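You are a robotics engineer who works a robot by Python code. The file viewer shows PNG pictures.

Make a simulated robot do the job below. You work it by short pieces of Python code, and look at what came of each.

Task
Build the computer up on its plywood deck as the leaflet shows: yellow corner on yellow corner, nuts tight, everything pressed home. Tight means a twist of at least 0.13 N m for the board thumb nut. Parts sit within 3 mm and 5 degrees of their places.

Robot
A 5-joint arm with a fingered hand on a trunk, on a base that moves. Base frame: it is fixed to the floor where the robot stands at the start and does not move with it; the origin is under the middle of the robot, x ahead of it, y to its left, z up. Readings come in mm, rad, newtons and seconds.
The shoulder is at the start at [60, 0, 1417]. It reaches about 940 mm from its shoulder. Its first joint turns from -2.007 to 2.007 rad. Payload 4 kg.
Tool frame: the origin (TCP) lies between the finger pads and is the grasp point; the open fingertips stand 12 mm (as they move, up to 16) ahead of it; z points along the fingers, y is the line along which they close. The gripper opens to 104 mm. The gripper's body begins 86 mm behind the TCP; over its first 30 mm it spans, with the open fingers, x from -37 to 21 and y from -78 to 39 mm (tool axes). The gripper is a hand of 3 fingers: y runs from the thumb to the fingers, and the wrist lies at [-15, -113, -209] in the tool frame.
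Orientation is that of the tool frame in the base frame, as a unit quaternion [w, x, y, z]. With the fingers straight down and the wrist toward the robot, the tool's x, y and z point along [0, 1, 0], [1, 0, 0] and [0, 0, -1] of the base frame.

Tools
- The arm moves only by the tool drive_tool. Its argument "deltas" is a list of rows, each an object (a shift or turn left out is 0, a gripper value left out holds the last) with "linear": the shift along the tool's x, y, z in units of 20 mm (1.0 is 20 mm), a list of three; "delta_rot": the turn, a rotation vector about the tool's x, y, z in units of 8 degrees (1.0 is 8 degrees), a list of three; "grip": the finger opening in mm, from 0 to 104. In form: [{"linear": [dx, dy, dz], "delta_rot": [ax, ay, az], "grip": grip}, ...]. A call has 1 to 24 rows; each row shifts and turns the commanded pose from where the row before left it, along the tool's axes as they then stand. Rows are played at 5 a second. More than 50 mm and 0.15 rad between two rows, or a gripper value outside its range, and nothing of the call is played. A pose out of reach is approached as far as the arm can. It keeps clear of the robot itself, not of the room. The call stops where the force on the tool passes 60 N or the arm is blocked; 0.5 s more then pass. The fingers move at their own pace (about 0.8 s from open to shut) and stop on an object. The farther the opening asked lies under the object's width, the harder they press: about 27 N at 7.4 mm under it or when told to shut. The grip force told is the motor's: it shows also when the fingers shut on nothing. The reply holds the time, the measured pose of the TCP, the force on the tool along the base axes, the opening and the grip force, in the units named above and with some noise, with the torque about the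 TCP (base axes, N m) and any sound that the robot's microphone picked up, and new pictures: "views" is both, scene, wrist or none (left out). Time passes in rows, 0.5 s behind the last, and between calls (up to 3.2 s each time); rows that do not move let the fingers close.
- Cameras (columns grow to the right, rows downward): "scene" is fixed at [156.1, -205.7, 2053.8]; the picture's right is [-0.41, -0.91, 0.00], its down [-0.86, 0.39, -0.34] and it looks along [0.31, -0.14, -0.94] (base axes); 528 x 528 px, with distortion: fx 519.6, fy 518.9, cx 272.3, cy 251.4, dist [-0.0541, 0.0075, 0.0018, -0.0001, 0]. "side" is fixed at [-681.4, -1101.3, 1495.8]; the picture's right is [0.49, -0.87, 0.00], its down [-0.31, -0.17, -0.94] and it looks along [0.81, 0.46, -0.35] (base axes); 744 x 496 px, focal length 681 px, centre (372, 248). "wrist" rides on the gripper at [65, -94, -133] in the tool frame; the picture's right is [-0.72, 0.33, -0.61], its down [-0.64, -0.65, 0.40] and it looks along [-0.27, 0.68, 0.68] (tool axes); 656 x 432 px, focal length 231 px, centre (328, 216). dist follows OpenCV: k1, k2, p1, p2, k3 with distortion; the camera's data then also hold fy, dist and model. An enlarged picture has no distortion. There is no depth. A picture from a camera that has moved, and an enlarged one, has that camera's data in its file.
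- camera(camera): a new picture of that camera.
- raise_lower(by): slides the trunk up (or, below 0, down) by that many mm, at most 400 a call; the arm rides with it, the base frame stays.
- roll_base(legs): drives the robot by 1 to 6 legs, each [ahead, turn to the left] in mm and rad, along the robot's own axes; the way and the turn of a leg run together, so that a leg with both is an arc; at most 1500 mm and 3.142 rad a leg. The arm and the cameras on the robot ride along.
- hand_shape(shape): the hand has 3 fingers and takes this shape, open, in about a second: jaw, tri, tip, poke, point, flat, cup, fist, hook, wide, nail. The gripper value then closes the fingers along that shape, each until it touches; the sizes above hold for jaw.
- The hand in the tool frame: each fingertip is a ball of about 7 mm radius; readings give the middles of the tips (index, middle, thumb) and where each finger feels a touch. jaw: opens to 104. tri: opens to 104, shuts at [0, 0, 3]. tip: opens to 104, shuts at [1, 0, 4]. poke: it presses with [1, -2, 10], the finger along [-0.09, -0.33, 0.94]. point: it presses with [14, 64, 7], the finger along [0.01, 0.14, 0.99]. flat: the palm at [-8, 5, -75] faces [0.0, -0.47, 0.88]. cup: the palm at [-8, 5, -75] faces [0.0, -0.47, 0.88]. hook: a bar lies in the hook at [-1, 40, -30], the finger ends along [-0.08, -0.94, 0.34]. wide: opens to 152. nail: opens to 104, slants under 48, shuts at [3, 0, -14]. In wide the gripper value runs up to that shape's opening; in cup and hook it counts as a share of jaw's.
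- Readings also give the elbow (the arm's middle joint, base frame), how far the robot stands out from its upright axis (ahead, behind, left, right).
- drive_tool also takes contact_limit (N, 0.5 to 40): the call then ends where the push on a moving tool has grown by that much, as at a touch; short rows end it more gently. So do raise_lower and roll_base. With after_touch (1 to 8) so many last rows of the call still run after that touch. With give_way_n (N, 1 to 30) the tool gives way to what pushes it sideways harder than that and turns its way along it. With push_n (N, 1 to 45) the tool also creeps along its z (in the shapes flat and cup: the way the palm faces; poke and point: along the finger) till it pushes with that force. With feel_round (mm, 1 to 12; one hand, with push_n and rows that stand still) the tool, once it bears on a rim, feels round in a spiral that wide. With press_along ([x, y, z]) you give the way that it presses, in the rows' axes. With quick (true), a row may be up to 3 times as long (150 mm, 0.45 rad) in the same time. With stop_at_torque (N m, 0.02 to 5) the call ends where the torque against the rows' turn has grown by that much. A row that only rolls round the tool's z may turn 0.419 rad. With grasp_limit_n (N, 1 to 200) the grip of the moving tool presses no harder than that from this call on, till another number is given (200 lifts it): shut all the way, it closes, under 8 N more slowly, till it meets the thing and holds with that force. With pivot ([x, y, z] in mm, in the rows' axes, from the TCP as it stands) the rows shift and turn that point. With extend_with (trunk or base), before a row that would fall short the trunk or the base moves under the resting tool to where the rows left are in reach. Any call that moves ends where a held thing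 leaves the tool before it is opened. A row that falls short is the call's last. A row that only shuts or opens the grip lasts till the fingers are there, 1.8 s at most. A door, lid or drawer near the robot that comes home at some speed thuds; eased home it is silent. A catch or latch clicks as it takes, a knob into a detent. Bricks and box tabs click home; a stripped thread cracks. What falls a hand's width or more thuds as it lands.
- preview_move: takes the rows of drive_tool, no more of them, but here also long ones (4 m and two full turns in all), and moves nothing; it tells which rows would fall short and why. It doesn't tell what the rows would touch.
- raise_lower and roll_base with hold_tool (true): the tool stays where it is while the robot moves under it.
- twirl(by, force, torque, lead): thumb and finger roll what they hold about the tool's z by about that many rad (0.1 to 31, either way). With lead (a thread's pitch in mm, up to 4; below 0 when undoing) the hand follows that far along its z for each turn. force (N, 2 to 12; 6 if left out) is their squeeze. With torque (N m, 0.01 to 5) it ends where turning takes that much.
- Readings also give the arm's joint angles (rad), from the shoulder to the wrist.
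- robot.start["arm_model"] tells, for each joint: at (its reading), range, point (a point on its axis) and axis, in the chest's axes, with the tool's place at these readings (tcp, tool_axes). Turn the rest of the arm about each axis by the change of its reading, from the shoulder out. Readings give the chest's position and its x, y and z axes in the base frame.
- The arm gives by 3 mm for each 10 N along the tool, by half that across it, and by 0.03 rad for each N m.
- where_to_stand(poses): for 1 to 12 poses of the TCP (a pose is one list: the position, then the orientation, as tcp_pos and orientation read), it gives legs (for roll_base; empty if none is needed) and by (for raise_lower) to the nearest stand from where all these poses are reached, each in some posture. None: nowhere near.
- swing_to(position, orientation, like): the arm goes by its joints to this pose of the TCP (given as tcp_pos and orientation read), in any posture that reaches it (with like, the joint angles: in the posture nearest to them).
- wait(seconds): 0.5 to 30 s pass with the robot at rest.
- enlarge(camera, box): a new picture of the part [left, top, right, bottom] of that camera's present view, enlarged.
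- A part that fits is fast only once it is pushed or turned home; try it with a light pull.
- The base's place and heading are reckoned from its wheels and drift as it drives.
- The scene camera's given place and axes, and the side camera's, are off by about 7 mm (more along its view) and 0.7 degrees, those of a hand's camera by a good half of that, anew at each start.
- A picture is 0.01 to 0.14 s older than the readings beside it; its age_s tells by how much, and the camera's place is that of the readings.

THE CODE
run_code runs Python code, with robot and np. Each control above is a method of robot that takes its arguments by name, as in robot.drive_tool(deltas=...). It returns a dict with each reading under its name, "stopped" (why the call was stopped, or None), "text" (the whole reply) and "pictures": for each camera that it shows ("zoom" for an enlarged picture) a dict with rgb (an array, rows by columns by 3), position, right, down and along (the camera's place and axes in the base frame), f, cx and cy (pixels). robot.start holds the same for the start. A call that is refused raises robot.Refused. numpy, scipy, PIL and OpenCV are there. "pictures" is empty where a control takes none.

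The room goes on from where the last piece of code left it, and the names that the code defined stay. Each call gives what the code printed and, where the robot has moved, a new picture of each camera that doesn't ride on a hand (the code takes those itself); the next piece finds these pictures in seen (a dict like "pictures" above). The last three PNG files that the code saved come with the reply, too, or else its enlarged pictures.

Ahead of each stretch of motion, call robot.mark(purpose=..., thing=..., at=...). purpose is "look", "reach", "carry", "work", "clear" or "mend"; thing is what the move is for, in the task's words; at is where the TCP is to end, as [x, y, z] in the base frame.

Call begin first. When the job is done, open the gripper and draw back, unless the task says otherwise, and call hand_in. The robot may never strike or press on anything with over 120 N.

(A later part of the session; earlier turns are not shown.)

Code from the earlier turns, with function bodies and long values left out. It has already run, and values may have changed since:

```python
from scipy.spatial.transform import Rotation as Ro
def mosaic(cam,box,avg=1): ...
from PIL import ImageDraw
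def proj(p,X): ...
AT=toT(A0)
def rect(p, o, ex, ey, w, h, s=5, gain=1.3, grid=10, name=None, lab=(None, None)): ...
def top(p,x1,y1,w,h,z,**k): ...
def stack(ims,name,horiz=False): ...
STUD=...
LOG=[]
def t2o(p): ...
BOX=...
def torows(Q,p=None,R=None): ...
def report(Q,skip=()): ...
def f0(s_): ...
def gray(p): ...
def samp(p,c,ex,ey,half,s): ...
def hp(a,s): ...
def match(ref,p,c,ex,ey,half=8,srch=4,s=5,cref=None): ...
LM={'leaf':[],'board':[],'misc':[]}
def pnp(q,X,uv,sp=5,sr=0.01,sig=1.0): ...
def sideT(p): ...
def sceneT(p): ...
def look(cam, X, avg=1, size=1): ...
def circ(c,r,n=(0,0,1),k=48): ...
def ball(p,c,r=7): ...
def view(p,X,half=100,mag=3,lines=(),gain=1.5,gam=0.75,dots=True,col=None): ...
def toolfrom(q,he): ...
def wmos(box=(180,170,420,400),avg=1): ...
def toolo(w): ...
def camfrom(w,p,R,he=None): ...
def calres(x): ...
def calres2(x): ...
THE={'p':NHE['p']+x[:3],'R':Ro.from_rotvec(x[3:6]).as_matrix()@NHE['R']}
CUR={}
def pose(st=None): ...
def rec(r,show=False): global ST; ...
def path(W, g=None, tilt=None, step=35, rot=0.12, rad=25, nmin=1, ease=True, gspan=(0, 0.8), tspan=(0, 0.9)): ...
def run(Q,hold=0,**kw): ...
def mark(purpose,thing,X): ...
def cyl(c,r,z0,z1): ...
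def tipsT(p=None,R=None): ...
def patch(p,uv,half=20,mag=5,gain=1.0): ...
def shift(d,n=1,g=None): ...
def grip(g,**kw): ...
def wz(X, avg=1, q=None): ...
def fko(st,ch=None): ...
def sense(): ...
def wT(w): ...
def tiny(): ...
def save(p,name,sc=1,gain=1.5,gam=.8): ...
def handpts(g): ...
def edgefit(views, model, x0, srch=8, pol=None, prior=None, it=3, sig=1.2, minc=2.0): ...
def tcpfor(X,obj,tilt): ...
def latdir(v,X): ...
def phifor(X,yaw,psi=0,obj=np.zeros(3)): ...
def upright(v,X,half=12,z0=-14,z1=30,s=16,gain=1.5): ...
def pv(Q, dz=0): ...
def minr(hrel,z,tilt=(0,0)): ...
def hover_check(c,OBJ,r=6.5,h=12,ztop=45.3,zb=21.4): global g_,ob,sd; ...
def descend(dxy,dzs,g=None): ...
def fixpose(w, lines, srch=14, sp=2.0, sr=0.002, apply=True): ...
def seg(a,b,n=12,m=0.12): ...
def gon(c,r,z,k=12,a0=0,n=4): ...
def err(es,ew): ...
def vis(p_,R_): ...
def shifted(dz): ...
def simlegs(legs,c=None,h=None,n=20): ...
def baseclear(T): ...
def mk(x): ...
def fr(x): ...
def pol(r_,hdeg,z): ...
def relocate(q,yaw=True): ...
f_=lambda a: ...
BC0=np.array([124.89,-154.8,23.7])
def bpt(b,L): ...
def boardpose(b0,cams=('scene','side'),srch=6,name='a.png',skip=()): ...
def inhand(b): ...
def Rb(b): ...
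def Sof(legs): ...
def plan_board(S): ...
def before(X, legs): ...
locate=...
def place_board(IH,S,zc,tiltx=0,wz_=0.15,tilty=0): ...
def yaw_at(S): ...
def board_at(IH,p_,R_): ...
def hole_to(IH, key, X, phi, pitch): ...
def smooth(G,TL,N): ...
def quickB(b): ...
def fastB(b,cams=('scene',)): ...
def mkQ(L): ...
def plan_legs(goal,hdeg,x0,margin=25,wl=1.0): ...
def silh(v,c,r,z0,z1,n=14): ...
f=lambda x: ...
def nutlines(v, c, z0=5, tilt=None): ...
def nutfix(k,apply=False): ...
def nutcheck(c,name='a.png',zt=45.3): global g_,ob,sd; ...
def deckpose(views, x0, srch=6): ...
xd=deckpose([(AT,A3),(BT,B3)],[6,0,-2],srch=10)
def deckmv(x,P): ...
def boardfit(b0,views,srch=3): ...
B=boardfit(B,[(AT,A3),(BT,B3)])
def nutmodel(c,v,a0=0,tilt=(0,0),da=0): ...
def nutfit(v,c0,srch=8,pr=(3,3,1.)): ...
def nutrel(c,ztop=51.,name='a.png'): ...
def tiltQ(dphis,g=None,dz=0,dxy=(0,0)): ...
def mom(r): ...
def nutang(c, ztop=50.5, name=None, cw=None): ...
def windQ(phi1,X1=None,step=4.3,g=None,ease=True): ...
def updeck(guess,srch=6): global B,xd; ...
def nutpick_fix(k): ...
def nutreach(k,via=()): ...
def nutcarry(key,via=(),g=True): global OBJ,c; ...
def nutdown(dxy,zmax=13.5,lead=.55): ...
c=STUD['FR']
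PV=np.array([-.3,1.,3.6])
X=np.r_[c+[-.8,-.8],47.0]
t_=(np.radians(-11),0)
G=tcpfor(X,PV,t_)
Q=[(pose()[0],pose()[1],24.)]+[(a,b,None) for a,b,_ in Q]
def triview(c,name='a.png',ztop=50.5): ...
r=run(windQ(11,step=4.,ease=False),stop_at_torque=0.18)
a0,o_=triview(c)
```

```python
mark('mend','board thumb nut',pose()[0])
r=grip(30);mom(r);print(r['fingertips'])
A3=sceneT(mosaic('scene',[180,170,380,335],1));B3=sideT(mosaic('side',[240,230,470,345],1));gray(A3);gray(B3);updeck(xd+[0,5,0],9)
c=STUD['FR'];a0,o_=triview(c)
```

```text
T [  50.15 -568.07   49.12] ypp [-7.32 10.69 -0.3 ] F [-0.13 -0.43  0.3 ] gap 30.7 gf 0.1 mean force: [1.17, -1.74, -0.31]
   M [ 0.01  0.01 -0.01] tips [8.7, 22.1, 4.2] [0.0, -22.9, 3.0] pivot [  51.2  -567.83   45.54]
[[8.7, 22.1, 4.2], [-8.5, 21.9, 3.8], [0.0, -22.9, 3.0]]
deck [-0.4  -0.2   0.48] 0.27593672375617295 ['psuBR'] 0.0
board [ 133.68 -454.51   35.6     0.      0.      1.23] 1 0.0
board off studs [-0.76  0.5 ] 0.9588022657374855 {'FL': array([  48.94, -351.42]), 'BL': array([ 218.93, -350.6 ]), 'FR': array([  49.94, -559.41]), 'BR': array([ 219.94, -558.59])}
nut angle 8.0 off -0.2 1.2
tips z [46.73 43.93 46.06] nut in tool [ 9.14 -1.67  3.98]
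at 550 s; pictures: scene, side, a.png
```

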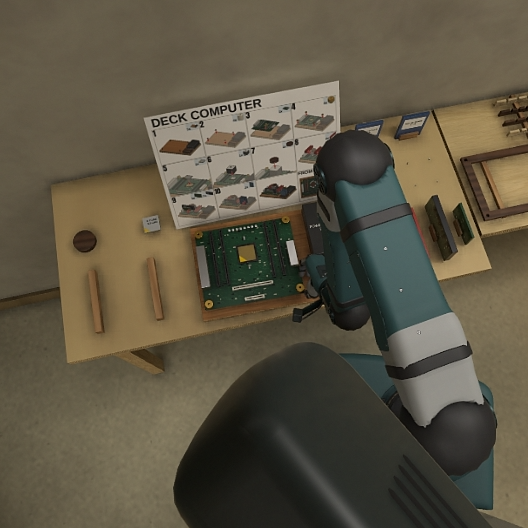

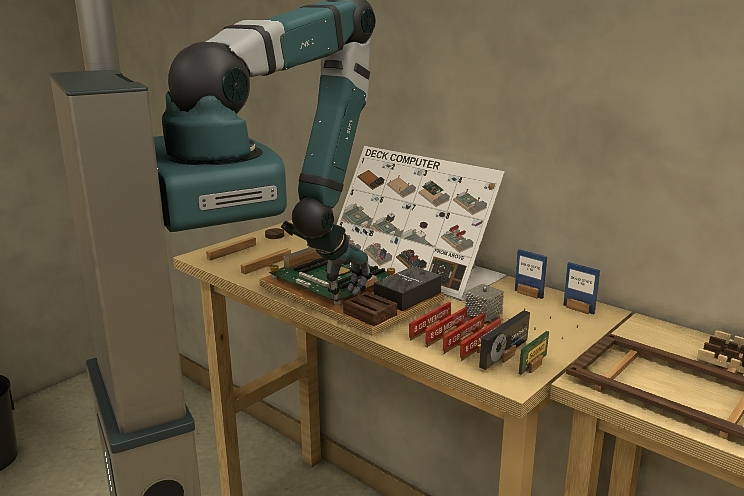

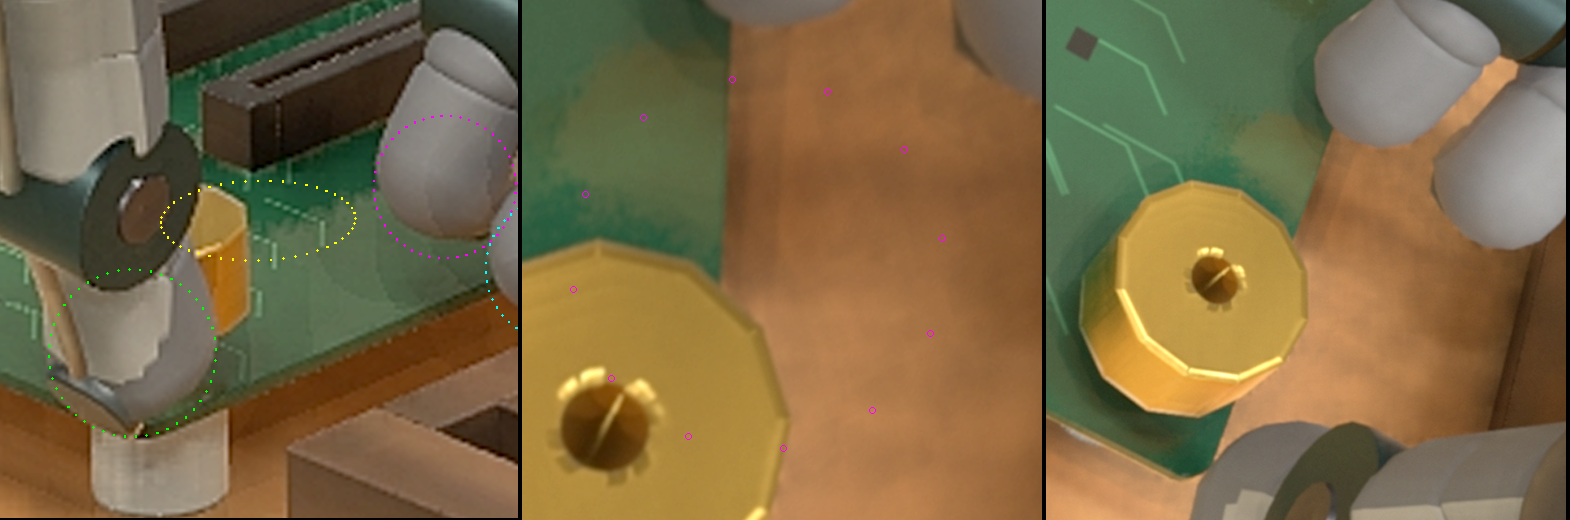

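```python
for guess in ([-3,10,-1],[-3,10,-3]):
    try: updeck(guess,12);break
    except Exception as e_: print(e_)
o_=[]
for l in LM['leaf'][::6]:
    m=match(AT,A3,l[0],l[1],l[2],l[3],4)
    if m and m[0]>.85:o_.append(m[2])
print('leaflet',np.median(o_,0),len(o_))
c=STUD['FR'];a0,o_=triview(c,'b.png')
top(A3,270,-300,400,280,35.6,s=3.5,grid=20).save('a.png')
```

```text
deck [-4.96  4.39 -3.52] -2.0144538845441633 ['psu', 'bay', 'bay2', 'bay3', 'bay4', 'deckFL', 'deckFL', 'deckFR', 'psuFL'] 0.4
board [ 132.2  -450.3    35.6     0.      0.     -2.32] 38 0.12
board off studs [0.12 0.14] -0.30854151833983323 {'FL': array([  50.79, -343.52]), 'BL': array([ 220.69, -349.5 ]), 'FR': array([  43.48, -551.39]), 'BR': array([ 213.37, -557.37])}
leaflet [ 0.01 -0.05] 14
nut angle 3.0 off -1.8 1.0
tips z [46.73 43.93 46.06] nut in tool [ 15.77 -10.66   5.18]
at 550 s; pictures: b.png, a.png
```

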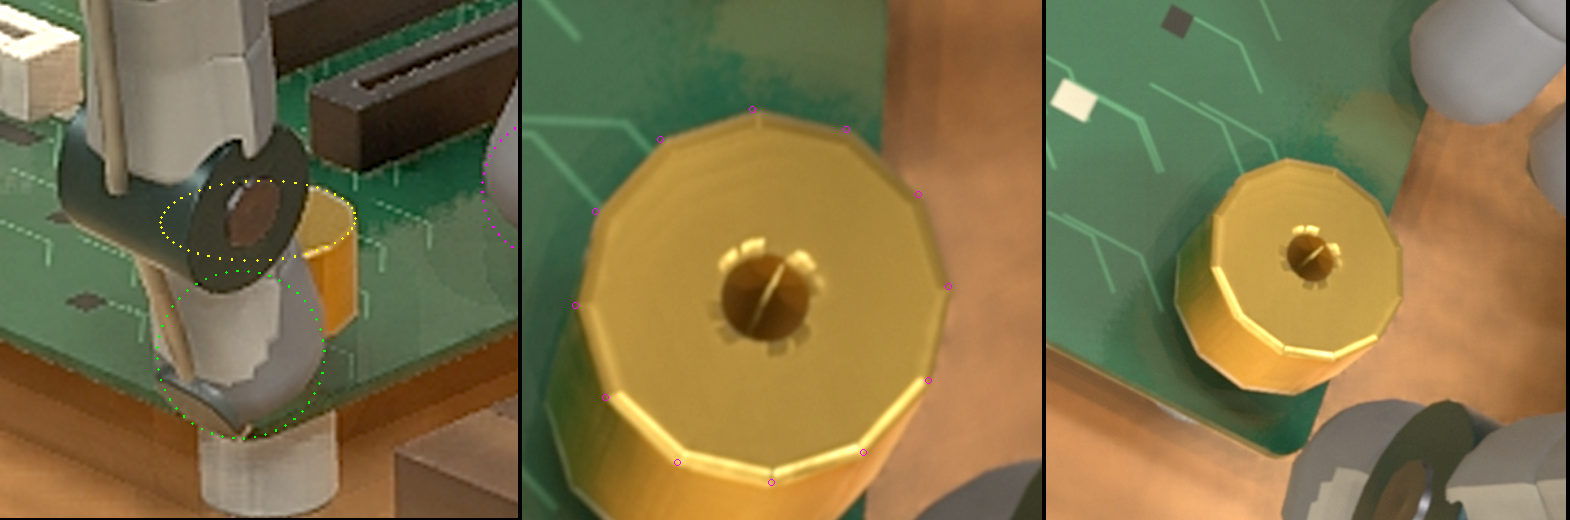

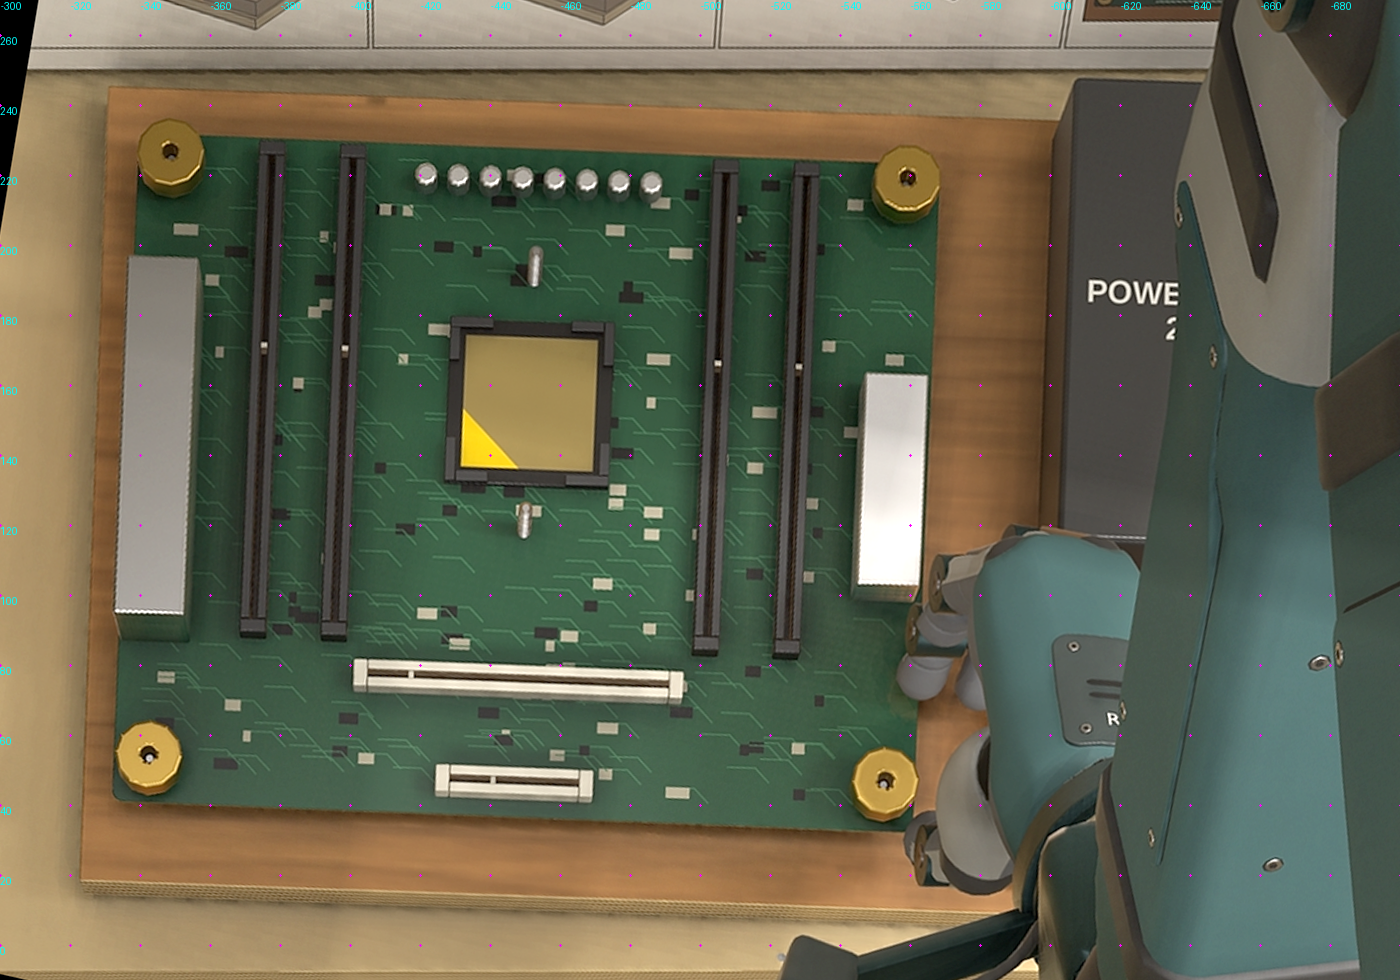

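```python
def setboxes():
    for k,(lo,hi) in dict(psu=([116,-686,0],[246,-603,66]),bay=([27,-686,0],[98,-601,48]),deck=([20,-690,0],[250,-330,21.4])).items():
        P=np.array([deckmv(xd,[x,y]) for x in (lo[0],hi[0]) for y in (lo[1],hi[1])]);BOX[k]=([*P.min(0),0],[*P.max(0),hi[2]])
    for k,(lo,hi) in dict(io=([-49.5,94.4,0],[50,114.5,27]),conn=([-30,-112.5,0],[30,-94,15]),board=([-95.5,-114.5,0],[95.5,114.5,7])).items():
        P=np.array([bpt(B,[x,y,0])[:2] for x in (lo[0],hi[0]) for y in (lo[1],hi[1])]);BOX[k]=([*P.min(0),0],[*P.max(0),35.6+hi[2]])
setboxes()
PV=np.array([0,-.3,3.5]);c=STUD['FR']
X=np.r_[c+[-1.,.3],46.0];t_=(np.radians(-16),0);G=tcpfor(X,PV,t_);p0,R0=pose()
mark('mend','board thumb nut',G)
Q=path([p0+[0,0,14],G+[0,0,25]],tilt=(np.radians(-4),0),step=14,rot=.13,rad=8,tspan=(.1,1));print(pv(Q));run(Q)
rec(robot.hand_shape(shape='tip'))
Q=path([G],g=23,tilt=t_,step=9,rot=.12,gspan=(0,.2),tspan=(0,.7));print(len(Q),[None if q[2] is None else round(q[2]) for q in Q],[round(q[0][2]) for q in Q],pv(Q))
Q=[(pose()[0],pose()[1],23.)]+[(a,b,None) for a,b,_ in Q]
r=run(Q,hold=1);mom(r)
def tipview(c,name='a.png',ztop=50.5):
    p_,R_=pose();TP=tipsT();s1=look('side',[*c,ztop-4],avg=2);a0,o_,im=nutang(c);v=wz([*c,ztop-4],avg=2)
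    x,inf=edgefit([v],lambda x,vi:[circ([c[0]+x[0],c[1]+x[1],ztop-.25],2.2,k=24)],o_,srch=5,prior=[3,3])
    print('tips z',TP[[0,2],2],'hole off',x,'nut in tool',R_.T@(np.r_[c+x,46.3]-p_),'view dir',(np.r_[c,ztop]-v['position'])/(v['position'][2]-ztop))
    stack([view(s1,[*c,ztop-4],70,3.7,[ball(s1,TP[0],6.8),circ([*c,ztop],9.2),ball(s1,TP[2],7.8)]),im,view(v,[*c,ztop-4],200,1.3,[circ([*(c+x),ztop-.25],2.2),ball(v,TP[0],6.8)])],name,True);return a0,x
a0,o_=tipview(c)
```

```text
every row is in reach
T [  40.57 -547.54   74.22] ypp [17.19 -3.63  0.05] F [ 0.64 -0.19  0.3 ] gap 30.7 gf 0.0
T [  40.57 -547.54   74.22] ypp [17.19 -3.63  0.05] F [0.06 0.21 0.8 ] gap 101.6 gf 0.1
6 [42, 23, 23, 23, 23, 23] [70, 67, 63, 58, 52, 49] every row is in reach
T [  43.95 -550.14   50.04] ypp [ 34.01 -16.03  -0.24] F [-0.13  0.18  0.4 ] gap 21.3 gf 0.1
   M [-0.01  0.01  0.  ] tips [-0.1, 17.5, 4.1] [-0.6, -18.7, 3.3] pivot [  44.25 -551.1    46.68]
nut angle 3.0 off -1.8 0.6
tips z [46.21 46.96] hole off [-2.3   0.58] nut in tool [ 1.98 -2.68  3.31] view dir [ 1.3  -0.32 -1.  ]
at 557 s; pictures: scene, side, a.png
```

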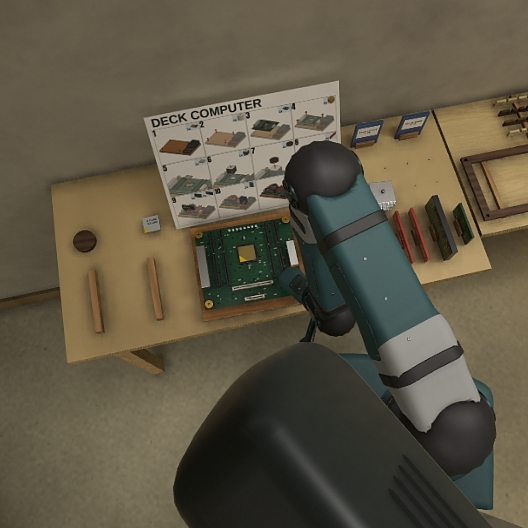

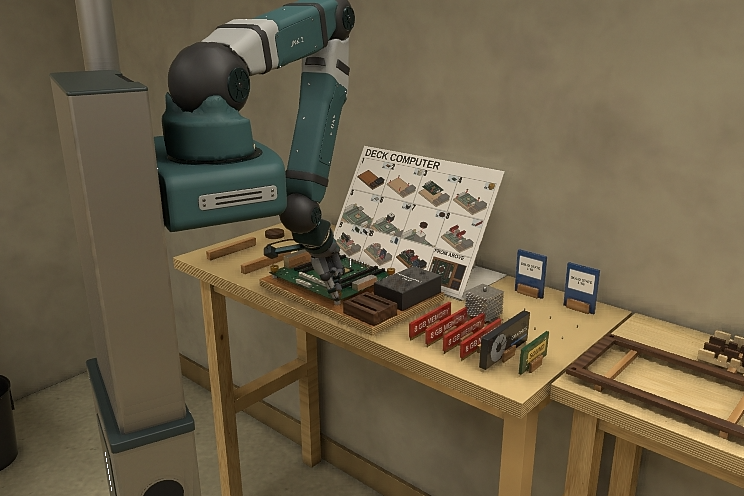

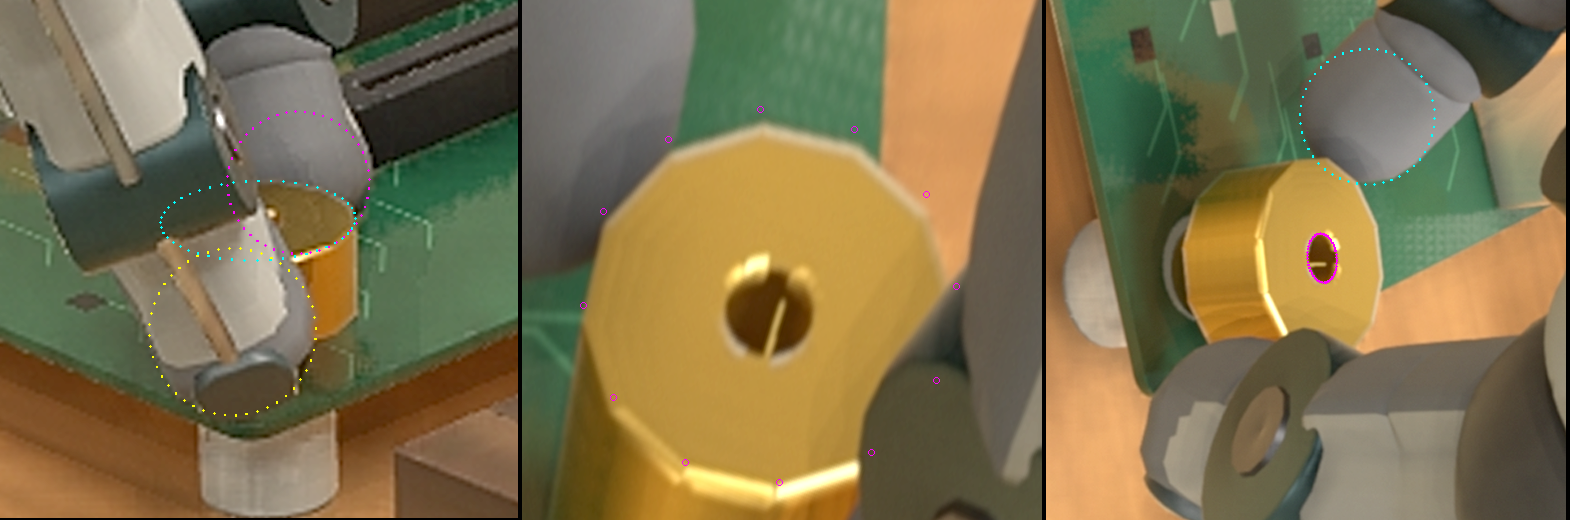

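```python
def boardlines(b,cam):
    # straight top edges of the slots (board frame)
    return None
save(CUR['w'],'b.png',1.5,1.0,1)
print([(np.round(l[0]-BC0).tolist(),l[3]) for l in LM['board0']])
w=wmos((150,60,430,400));q=locate(w,groups=('leaf','board'),srch=4)
pt,Rt=toolfrom(q,THE);print('vis',pt-pose()[0],np.degrees(Ro.from_matrix(Rt@pose()[1].T).as_rotvec()))
im=save(q,None,0.5,1.2,1);d=ImageDraw.Draw(im)
if 'obs' in q:
    for uv in q['obs'][1]*0.5: d.ellipse([uv[0]-3,uv[1]-3,uv[0]+3,uv[1]+3],outline=(255,0,255))
for L in cyl(c,9.2,41.4,50.5): d.line([tuple(x) for x in proj(q,L)*.5],fill=(0,255,255))
im.save('a.png')
```

```text
[([-85.0, 104.0, 0.0], 6.5), ([-85.0, -104.0, -0.0], 6.5), ([85.0, 104.0, -0.0], 6.5), ([85.0, -104.0, 0.0], 6.5), ([-80.0, 85.0, 0.0], 6.5), ([-70.0, 80.0, 0.0], 6.5), ([-80.0, 70.0, 0.0], 6.5), ([-80.0, 55.0, 0.0], 6.5), ([-77.0, 45.0, 0.0], 6.5), ([-75.0, -35.0, 0.0], 6.5), ([-83.0, -45.0, 0.0], 6.5), ([-77.0, -70.0, 0.0], 6.5), ([-83.0, -83.0, 0.0], 6.5), ([-70.0, -80.0, 0.0], 6.5), ([-57.0, -83.0, 0.0], 6.5), ([-63.0, 100.0, 0.0], 6.5), ([-38.0, 25.0, 0.0], 6.5), ([-40.0, -10.0, 0.0], 6.5), ([-30.0, -25.0, 0.0], 6.5), ([-13.0, 35.0, 0.0], 6.5), ([-13.0, -33.0, 0.0], 6.5), ([15.0, -35.0, 0.0], 6.5), ([35.0, -37.0, 0.0], 6.5), ([55.0, -28.0, 0.0], 6.5), ([70.0, -27.0, 0.0], 6.5), ([68.0, 27.0, 0.0], 6.5), ([35.0, 35.0, 0.0], 6.5), ([65.0, -95.0, 0.0], 6.5), ([55.0, -100.0, 0.0], 6.5), ([-35.0, 10.0, 0.0], 6.5), ([70.0, -10.0, 0.0], 6.5), ([0.0, 37.0, 0.0], 6.5)]
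n 50 inl 50 med px 0.37 sd [0.17 0.18 0.22] [0.05 0.03 0.02]
vis [-0.04  0.04  2.14] [0.08 0.24 0.25]
at 557 s; pictures: b.png, a.png
```

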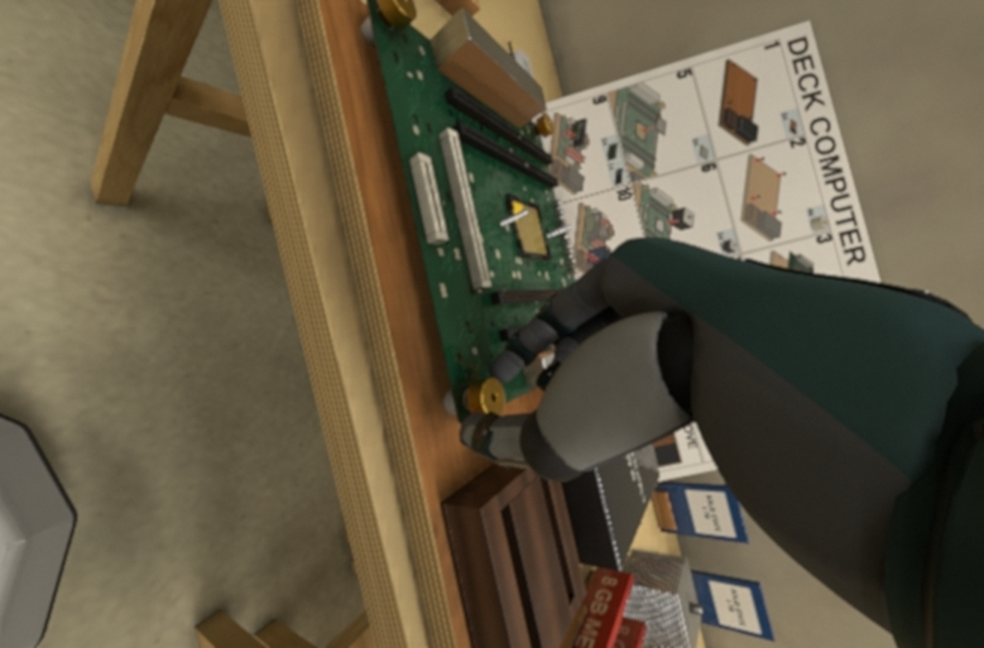

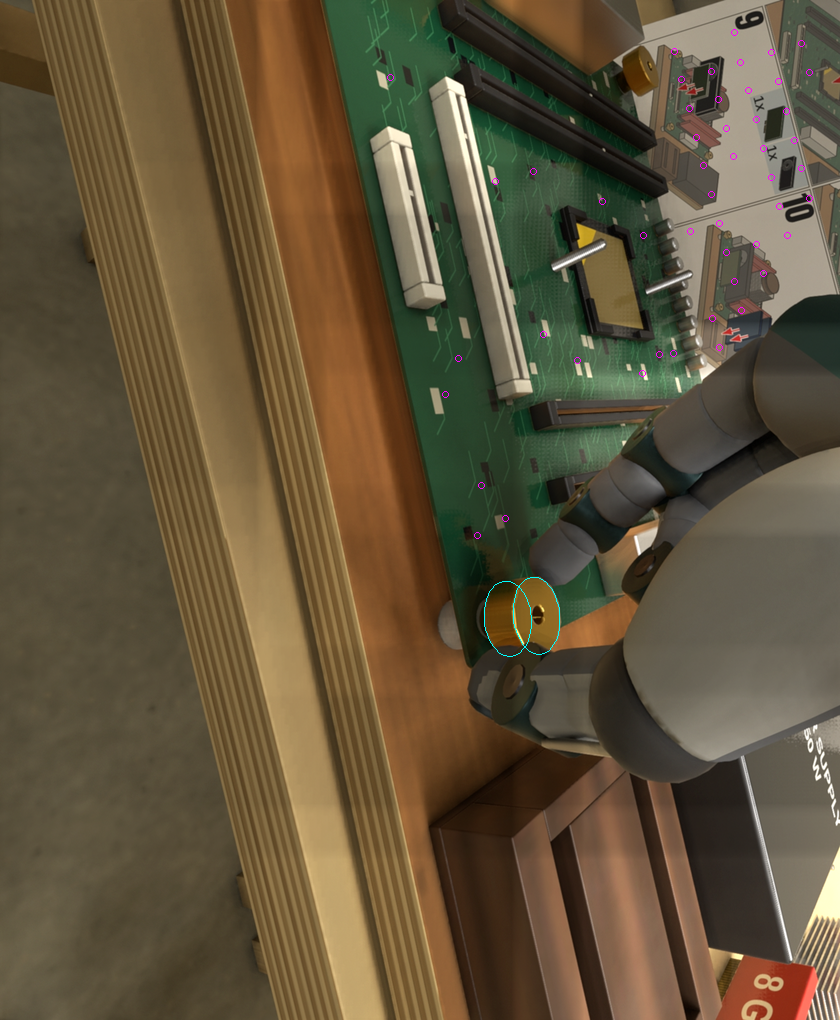

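```python
def vis(box=(150,60,430,400),groups=('leaf','board'),srch=4,yaw=False,name=None,apply=True):
    w=wmos(box);q=locate(w,groups=groups,srch=srch)
    if 'obs' not in q: return None
    if apply: relocate(q,yaw=yaw)
    else: pt,Rt=toolfrom(q,THE);print('vis',pt-pose()[0],np.degrees(Ro.from_matrix(Rt@pose()[1].T).as_rotvec()))
    if name:
        im=save(q,None,0.5,1.2,1);d=ImageDraw.Draw(im)
        for uv in q['obs'][1]*0.5: d.ellipse([uv[0]-3,uv[1]-3,uv[0]+3,uv[1]+3],outline=(255,0,255))
        im.save(name)
    return q
relocate(q,yaw=False)
piv=lambda:pose()[0]+pose()[1]@PV
d_=np.r_[c,46.2]-piv();print(d_)
run(shift(d_,1),hold=1)
q=vis();print('pivot off',piv()-np.r_[c,46.2])
a0,o_=tipview(c)
```

```text
moved [-0.04  0.04  2.14] [0.08 0.24 0.25] S [-287.48 -630.8   516.31]
[-0.73 -0.34 -2.62]
T [  43.01 -550.32   49.43] ypp [ 34.01 -16.03  -0.24] F [-0.28 -0.15  0.  ] gap 21.3 gf 0.0
n 48 inl 48 med px 0.33 sd [0.18 0.18 0.23] [0.05 0.04 0.02]
moved [ 0.19 -0.21  0.14] [0.1  0.22 0.2 ] S [-287.29 -631.01  516.45]
pivot off [ 0.03 -0.1   0.01]
nut angle 1.0 off -0.2 0.2
tips z [45.73 46.49] hole off [ 0.38 -0.06] nut in tool [-0.19  0.02  3.46] view dir [ 1.31 -0.32 -1.  ]
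at 557 s; pictures: scene, side, a.png
```

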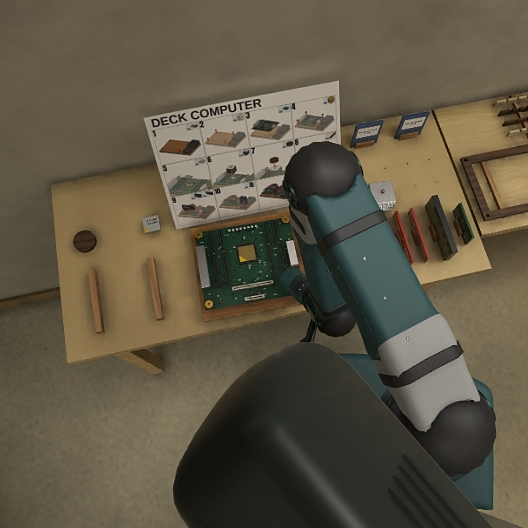

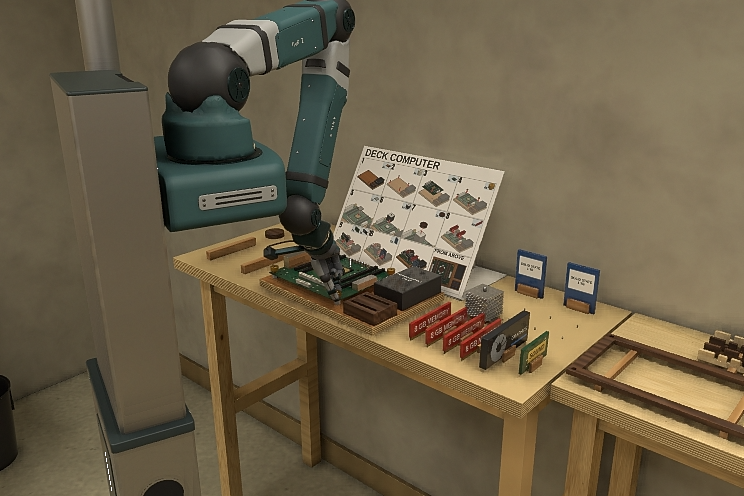

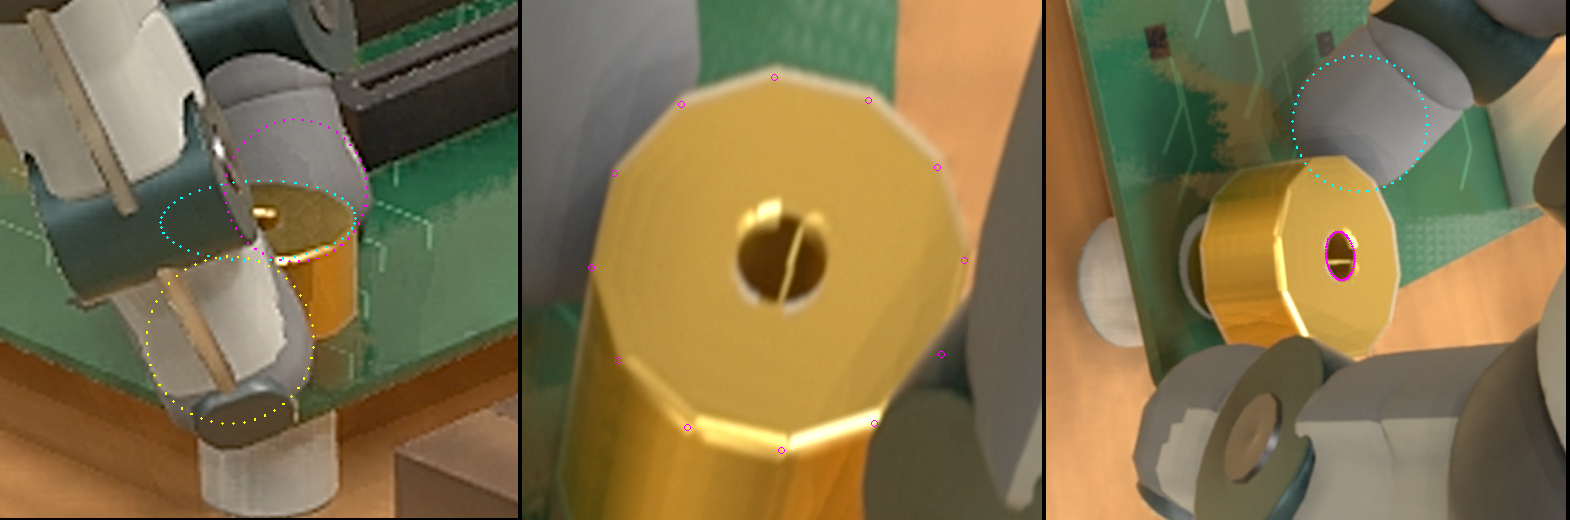

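```python
def twist(total=31,lim=0.15,step=4.3,lat=0.):
    n=int(np.ceil((total-3)/step));d=[1.]+list(1+(total-3)*np.arange(1,n+1)/n)+[total]
    left=pose()[1][:2,0]/np.linalg.norm(pose()[1][:2,0])
    Q=tiltQ(d,dxy=lat*left);Q=[(a,b,0. if i==0 else (23. if i==len(Q)-1 else None)) for i,(a,b,_) in enumerate(Q)]
    r=run(Q,stop_at_torque=lim,grasp_limit_n=200);mom(r);s_=r['stopped']
    if s_: r=grip(23);mom(r)
    return s_
mark('work','board thumb nut',pose()[0])
s_=twist(31,0.15)
q=vis(apply=False);a0,o_=tipview(c)
```

```text
T [  43.83 -552.94   49.97] ypp [-10.19  14.95  -0.31] F [0.77 0.24 0.7 ] gap 20.5 gf 0.1
   M [-0.01  0.04 -0.01] tips [1.8, 16.0, 4.1] [-4.4, -16.3, 3.0] pivot [  43.71 -552.     46.58]
n 63 inl 62 med px 0.38 sd [0.08 0.13 0.2 ] [0.03 0.03 0.02]
vis [-0.25  0.24 -0.63] [ 0.17 -0.02  0.11]
nut angle 1.0 off 0.8 -0.4
tips z [46.56 45.85] hole off [ 0.65 -0.45] nut in tool [0.14 0.08 3.84] view dir [ 0.62 -0.34 -1.  ]
at 560 s; pictures: scene, side, a.png
```

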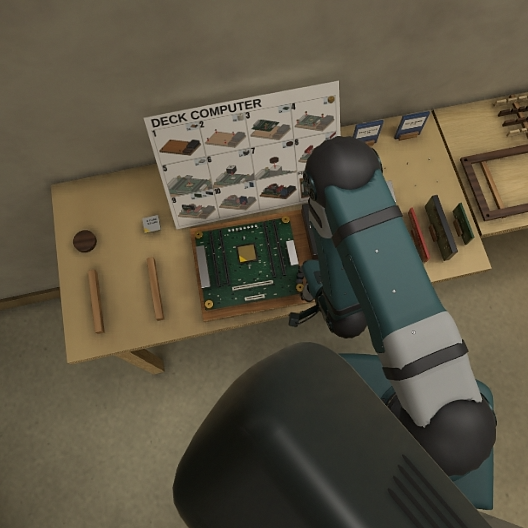

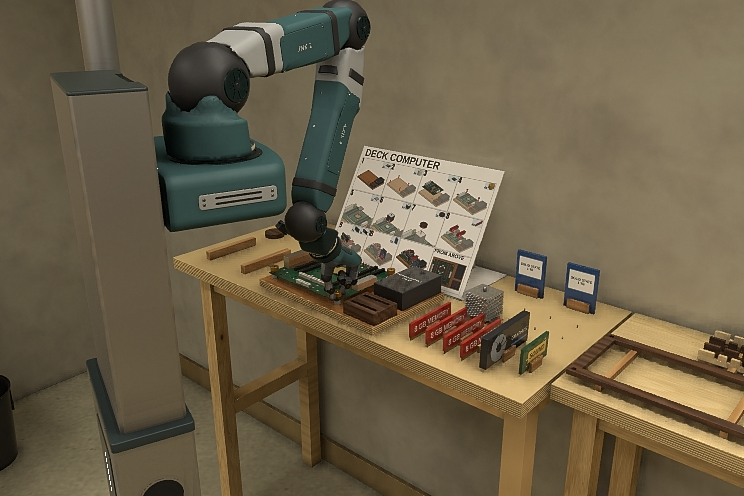

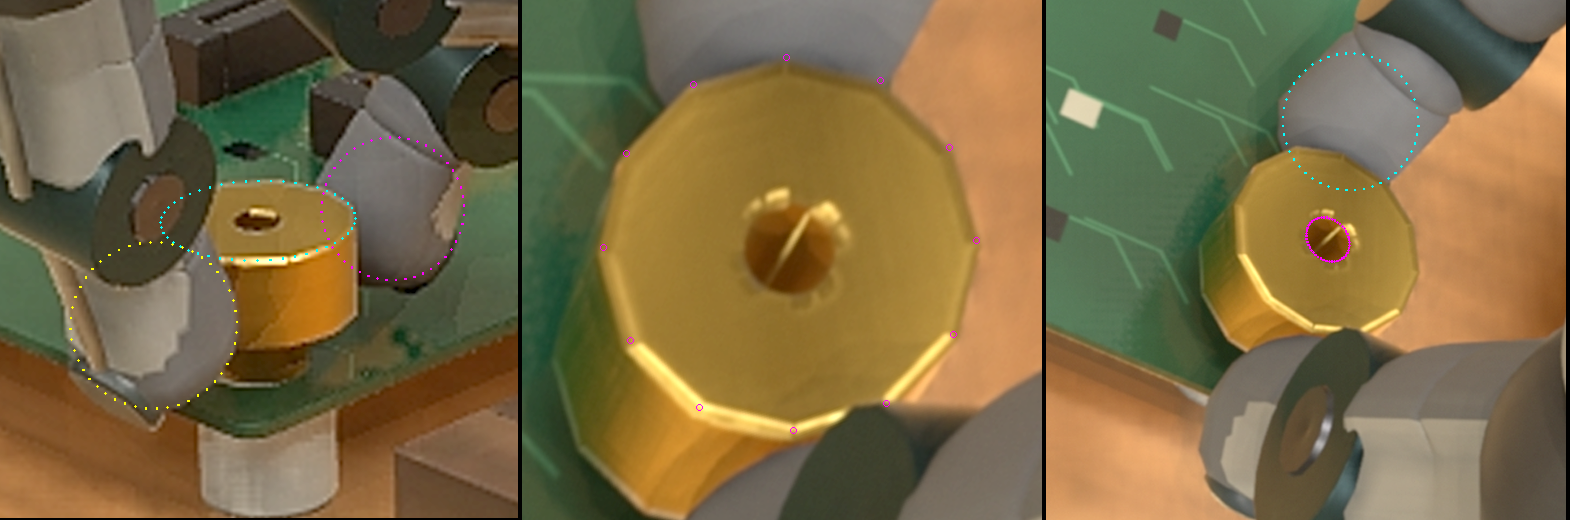

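```python
print([(l['time_s'],l['finger_gap'],l['grip_force']) for l in LOG[-14:]])
relocate(q,yaw=False)
r=run(windQ(-17.5,np.r_[c,46.3]),hold=1)
q=vis();d_=np.r_[c,46.3]-piv();print('pivot off',-d_)
if np.linalg.norm(d_)>.9: run(shift(d_,1),hold=1);q=vis();print('pivot off',piv()-np.r_[c,46.3])
t0=ST['time_s'];r=grip(0);mom(r);print(ST['time_s']-t0)
def twist2(total=31,lim=0.15,step=4.3):
    n=int(np.ceil((total-2)/step));d=list((total-2)*np.arange(1,n+1)/n)+[total]
    Q=tiltQ(d);Q=[(a,b,23. if i==len(Q)-1 else None) for i,(a,b,_) in enumerate(Q)]
    r=run(Q,stop_at_torque=lim);mom(r);s_=r['stopped']
    if s_: r=grip(23);mom(r)
    return s_
s_=twist2(33,0.15)
q=vis(apply=False);a0,o_=tipview(c)
```

```text
[(478.9, 15.3, 4.0), (481.5, 14.1, 4.3), (538.8, 22.5, 0.1), (539.8, 18.6, 0.1), (540.7, 95.8, 0.1), (544.9, 25.6, 0.1), (546.0, 12.5, 26.8), (547.7, 6.1, 27.5), (550.5, 30.7, 0.1), (552.7, 30.7, 0.0), (553.6, 101.6, 0.1), (556.6, 21.3, 0.1), (557.3, 21.3, 0.0), (559.6, 20.5, 0.1)]
moved [-0.25  0.24 -0.63] [ 0.17 -0.02  0.11] S [-287.45 -630.86  515.82]
T [  42.41 -550.57   48.83] ypp [ 35.95 -17.56  -0.21] F [-0.14 -0.33 -0.5 ] gap 22.2 gf 0.1
n 45 inl 45 med px 0.4 sd [0.19 0.18 0.23] [0.06 0.04 0.02]
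moved [ 0.1  -0.24  0.65] [0.13 0.14 0.2 ] S [-287.42 -631.11  516.47]
pivot off [-0.58 -0.44 -0.16]
T [  42.22 -550.04   49.47] ypp [ 35.98 -17.49  -0.23] F [-0.5   3.36  0.8 ] gap 13.8 gf 27.0 mean force: [0.64, 1.33, -0.07] touch: [[0.1, 9.0, 4.2], -, [-0.8, -10.1, 1.8]]
   M [ 0.02 -0.03 -0.03] tips [1.5, 12.4, 4.0] [0.1, -14.0, 2.8] pivot [  42.61 -551.06   46.13]
1.1000000000000227
T [  41.21 -552.04   53.5 ] ypp [-10.66  15.46  -0.2 ] F [-9.04 11.89  9.  ] gap 18.3 gf 0.1 touch: [[-2.7, 7.2, 0.2], -, -]
   M [-0.02 -0.04  0.  ] tips [2.7, 4.8, 0.1] [-1.1, -19.5, 2.5] pivot [  41.1  -551.07   50.13]
n 42 inl 41 med px 0.39 sd [0.78 1.32 1.88] [0.08 0.31 0.19]
vis [-1.14  0.97 -1.65] [ 0.04 -0.21  0.2 ]
nut angle 22.0 off -2.0 -1.6
tips z [54.14 50.73] hole off [-1.25 -2.36] nut in tool [-3.36  1.3   6.55] view dir [ 0.61 -0.33 -1.  ]
at 566 s; pictures: scene, side, a.png
```

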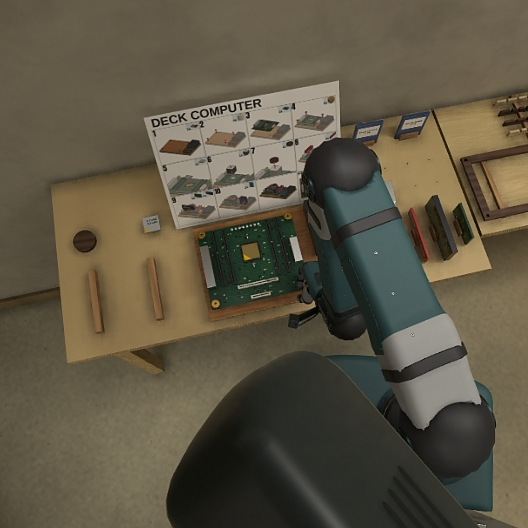

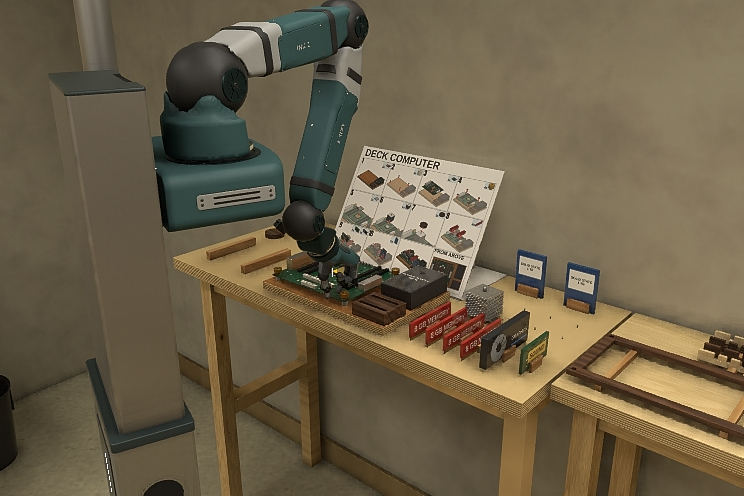

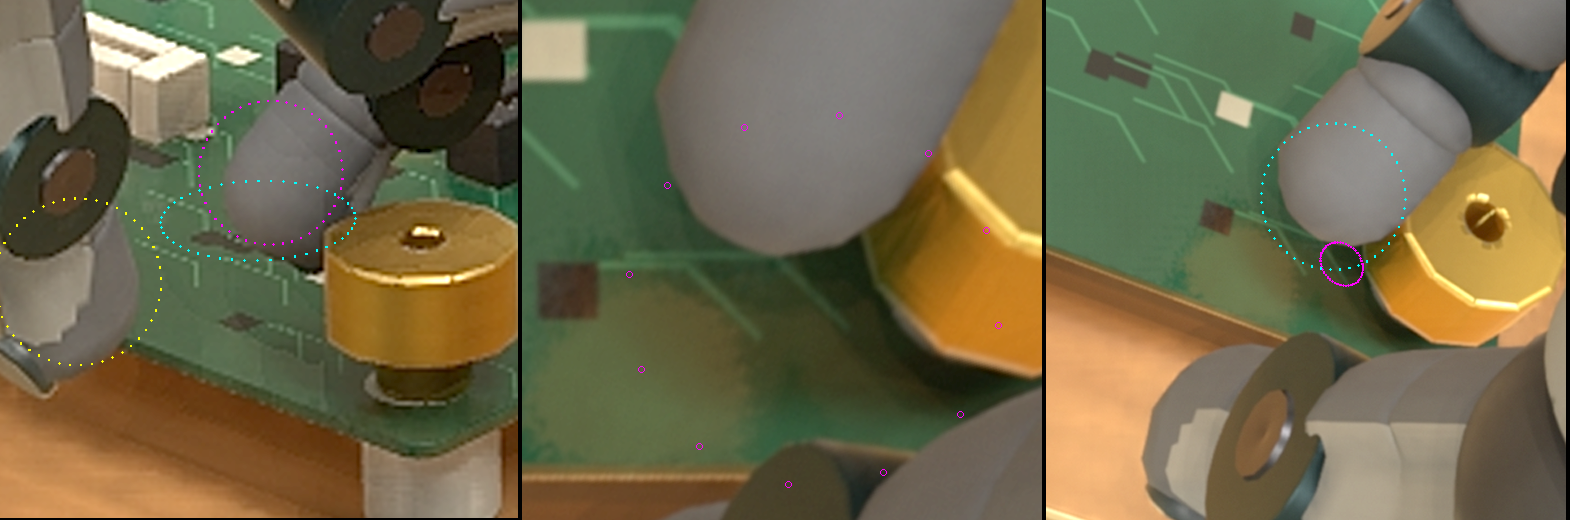

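```python
mark('mend','board thumb nut',pose()[0]+[0,3,22])
r=run(shift([-1,3,8],1)+shift([0,3,22],1),hold=1);mom(r)
A3=sceneT(mosaic('scene',[180,170,380,335],1));B3=sideT(mosaic('side',[240,230,470,345],1));gray(A3);gray(B3);updeck([0,-4,1],10);setboxes()
c=STUD['FR'];q=vis();a0,o_=tipview(c)
ims=[]
for k in STUD:
    v=look('scene',[*STUD[k],50],avg=4);ims.append(rect(v,[STUD[k][0]+12,STUD[k][1]+12,50.5],(0,-1,0),(-1,0,0),24,24,s=16,grid=0,gain=1.3))
stack(ims,'b.png',True)
```

```text
T [  42.57 -550.28   72.8 ] ypp [-10.35  15.42  -0.21] F [ 0.71  0.03 -0.8 ] gap 23.7 gf 0.0
   M [ 0.   -0.01  0.  ] tips [-0.5, 18.3, 3.8] [-1.1, -19.5, 2.5] pivot [  42.45 -549.32   69.42]
deck [ 0.32 -6.74  1.22] 0.6988092453818617 ['psu', 'bay', 'bay2', 'bay3', 'bay4', 'deckFL', 'deckFL', 'deckFR'] 0.4
board [ 134.88 -461.53   35.6     0.      0.      0.39] 39 0.11
board off studs [0.14 0.02] -0.31243359683850164 {'FL': array([  48.48, -358.59]), 'BL': array([ 218.47, -356.51]), 'FR': array([  51.02, -566.57]), 'BR': array([ 221. , -564.5])}
n 83 inl 82 med px 0.39 sd [0.08 0.13 0.22] [0.03 0.04 0.02]
moved [ 0.11  0.27 -0.9 ] [ 0.13 -0.04  0.17] S [-287.32 -630.89  516.67]
nut angle 27.0 off 0.2 -0.0
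tips z [68.17 69.13] hole off [ 0.08 -0.28] nut in tool [-21.33  11.22  20.72] view dir [ 0.58 -0.4  -1.  ]
at 567 s; pictures: scene, side, a.png, b.png
```

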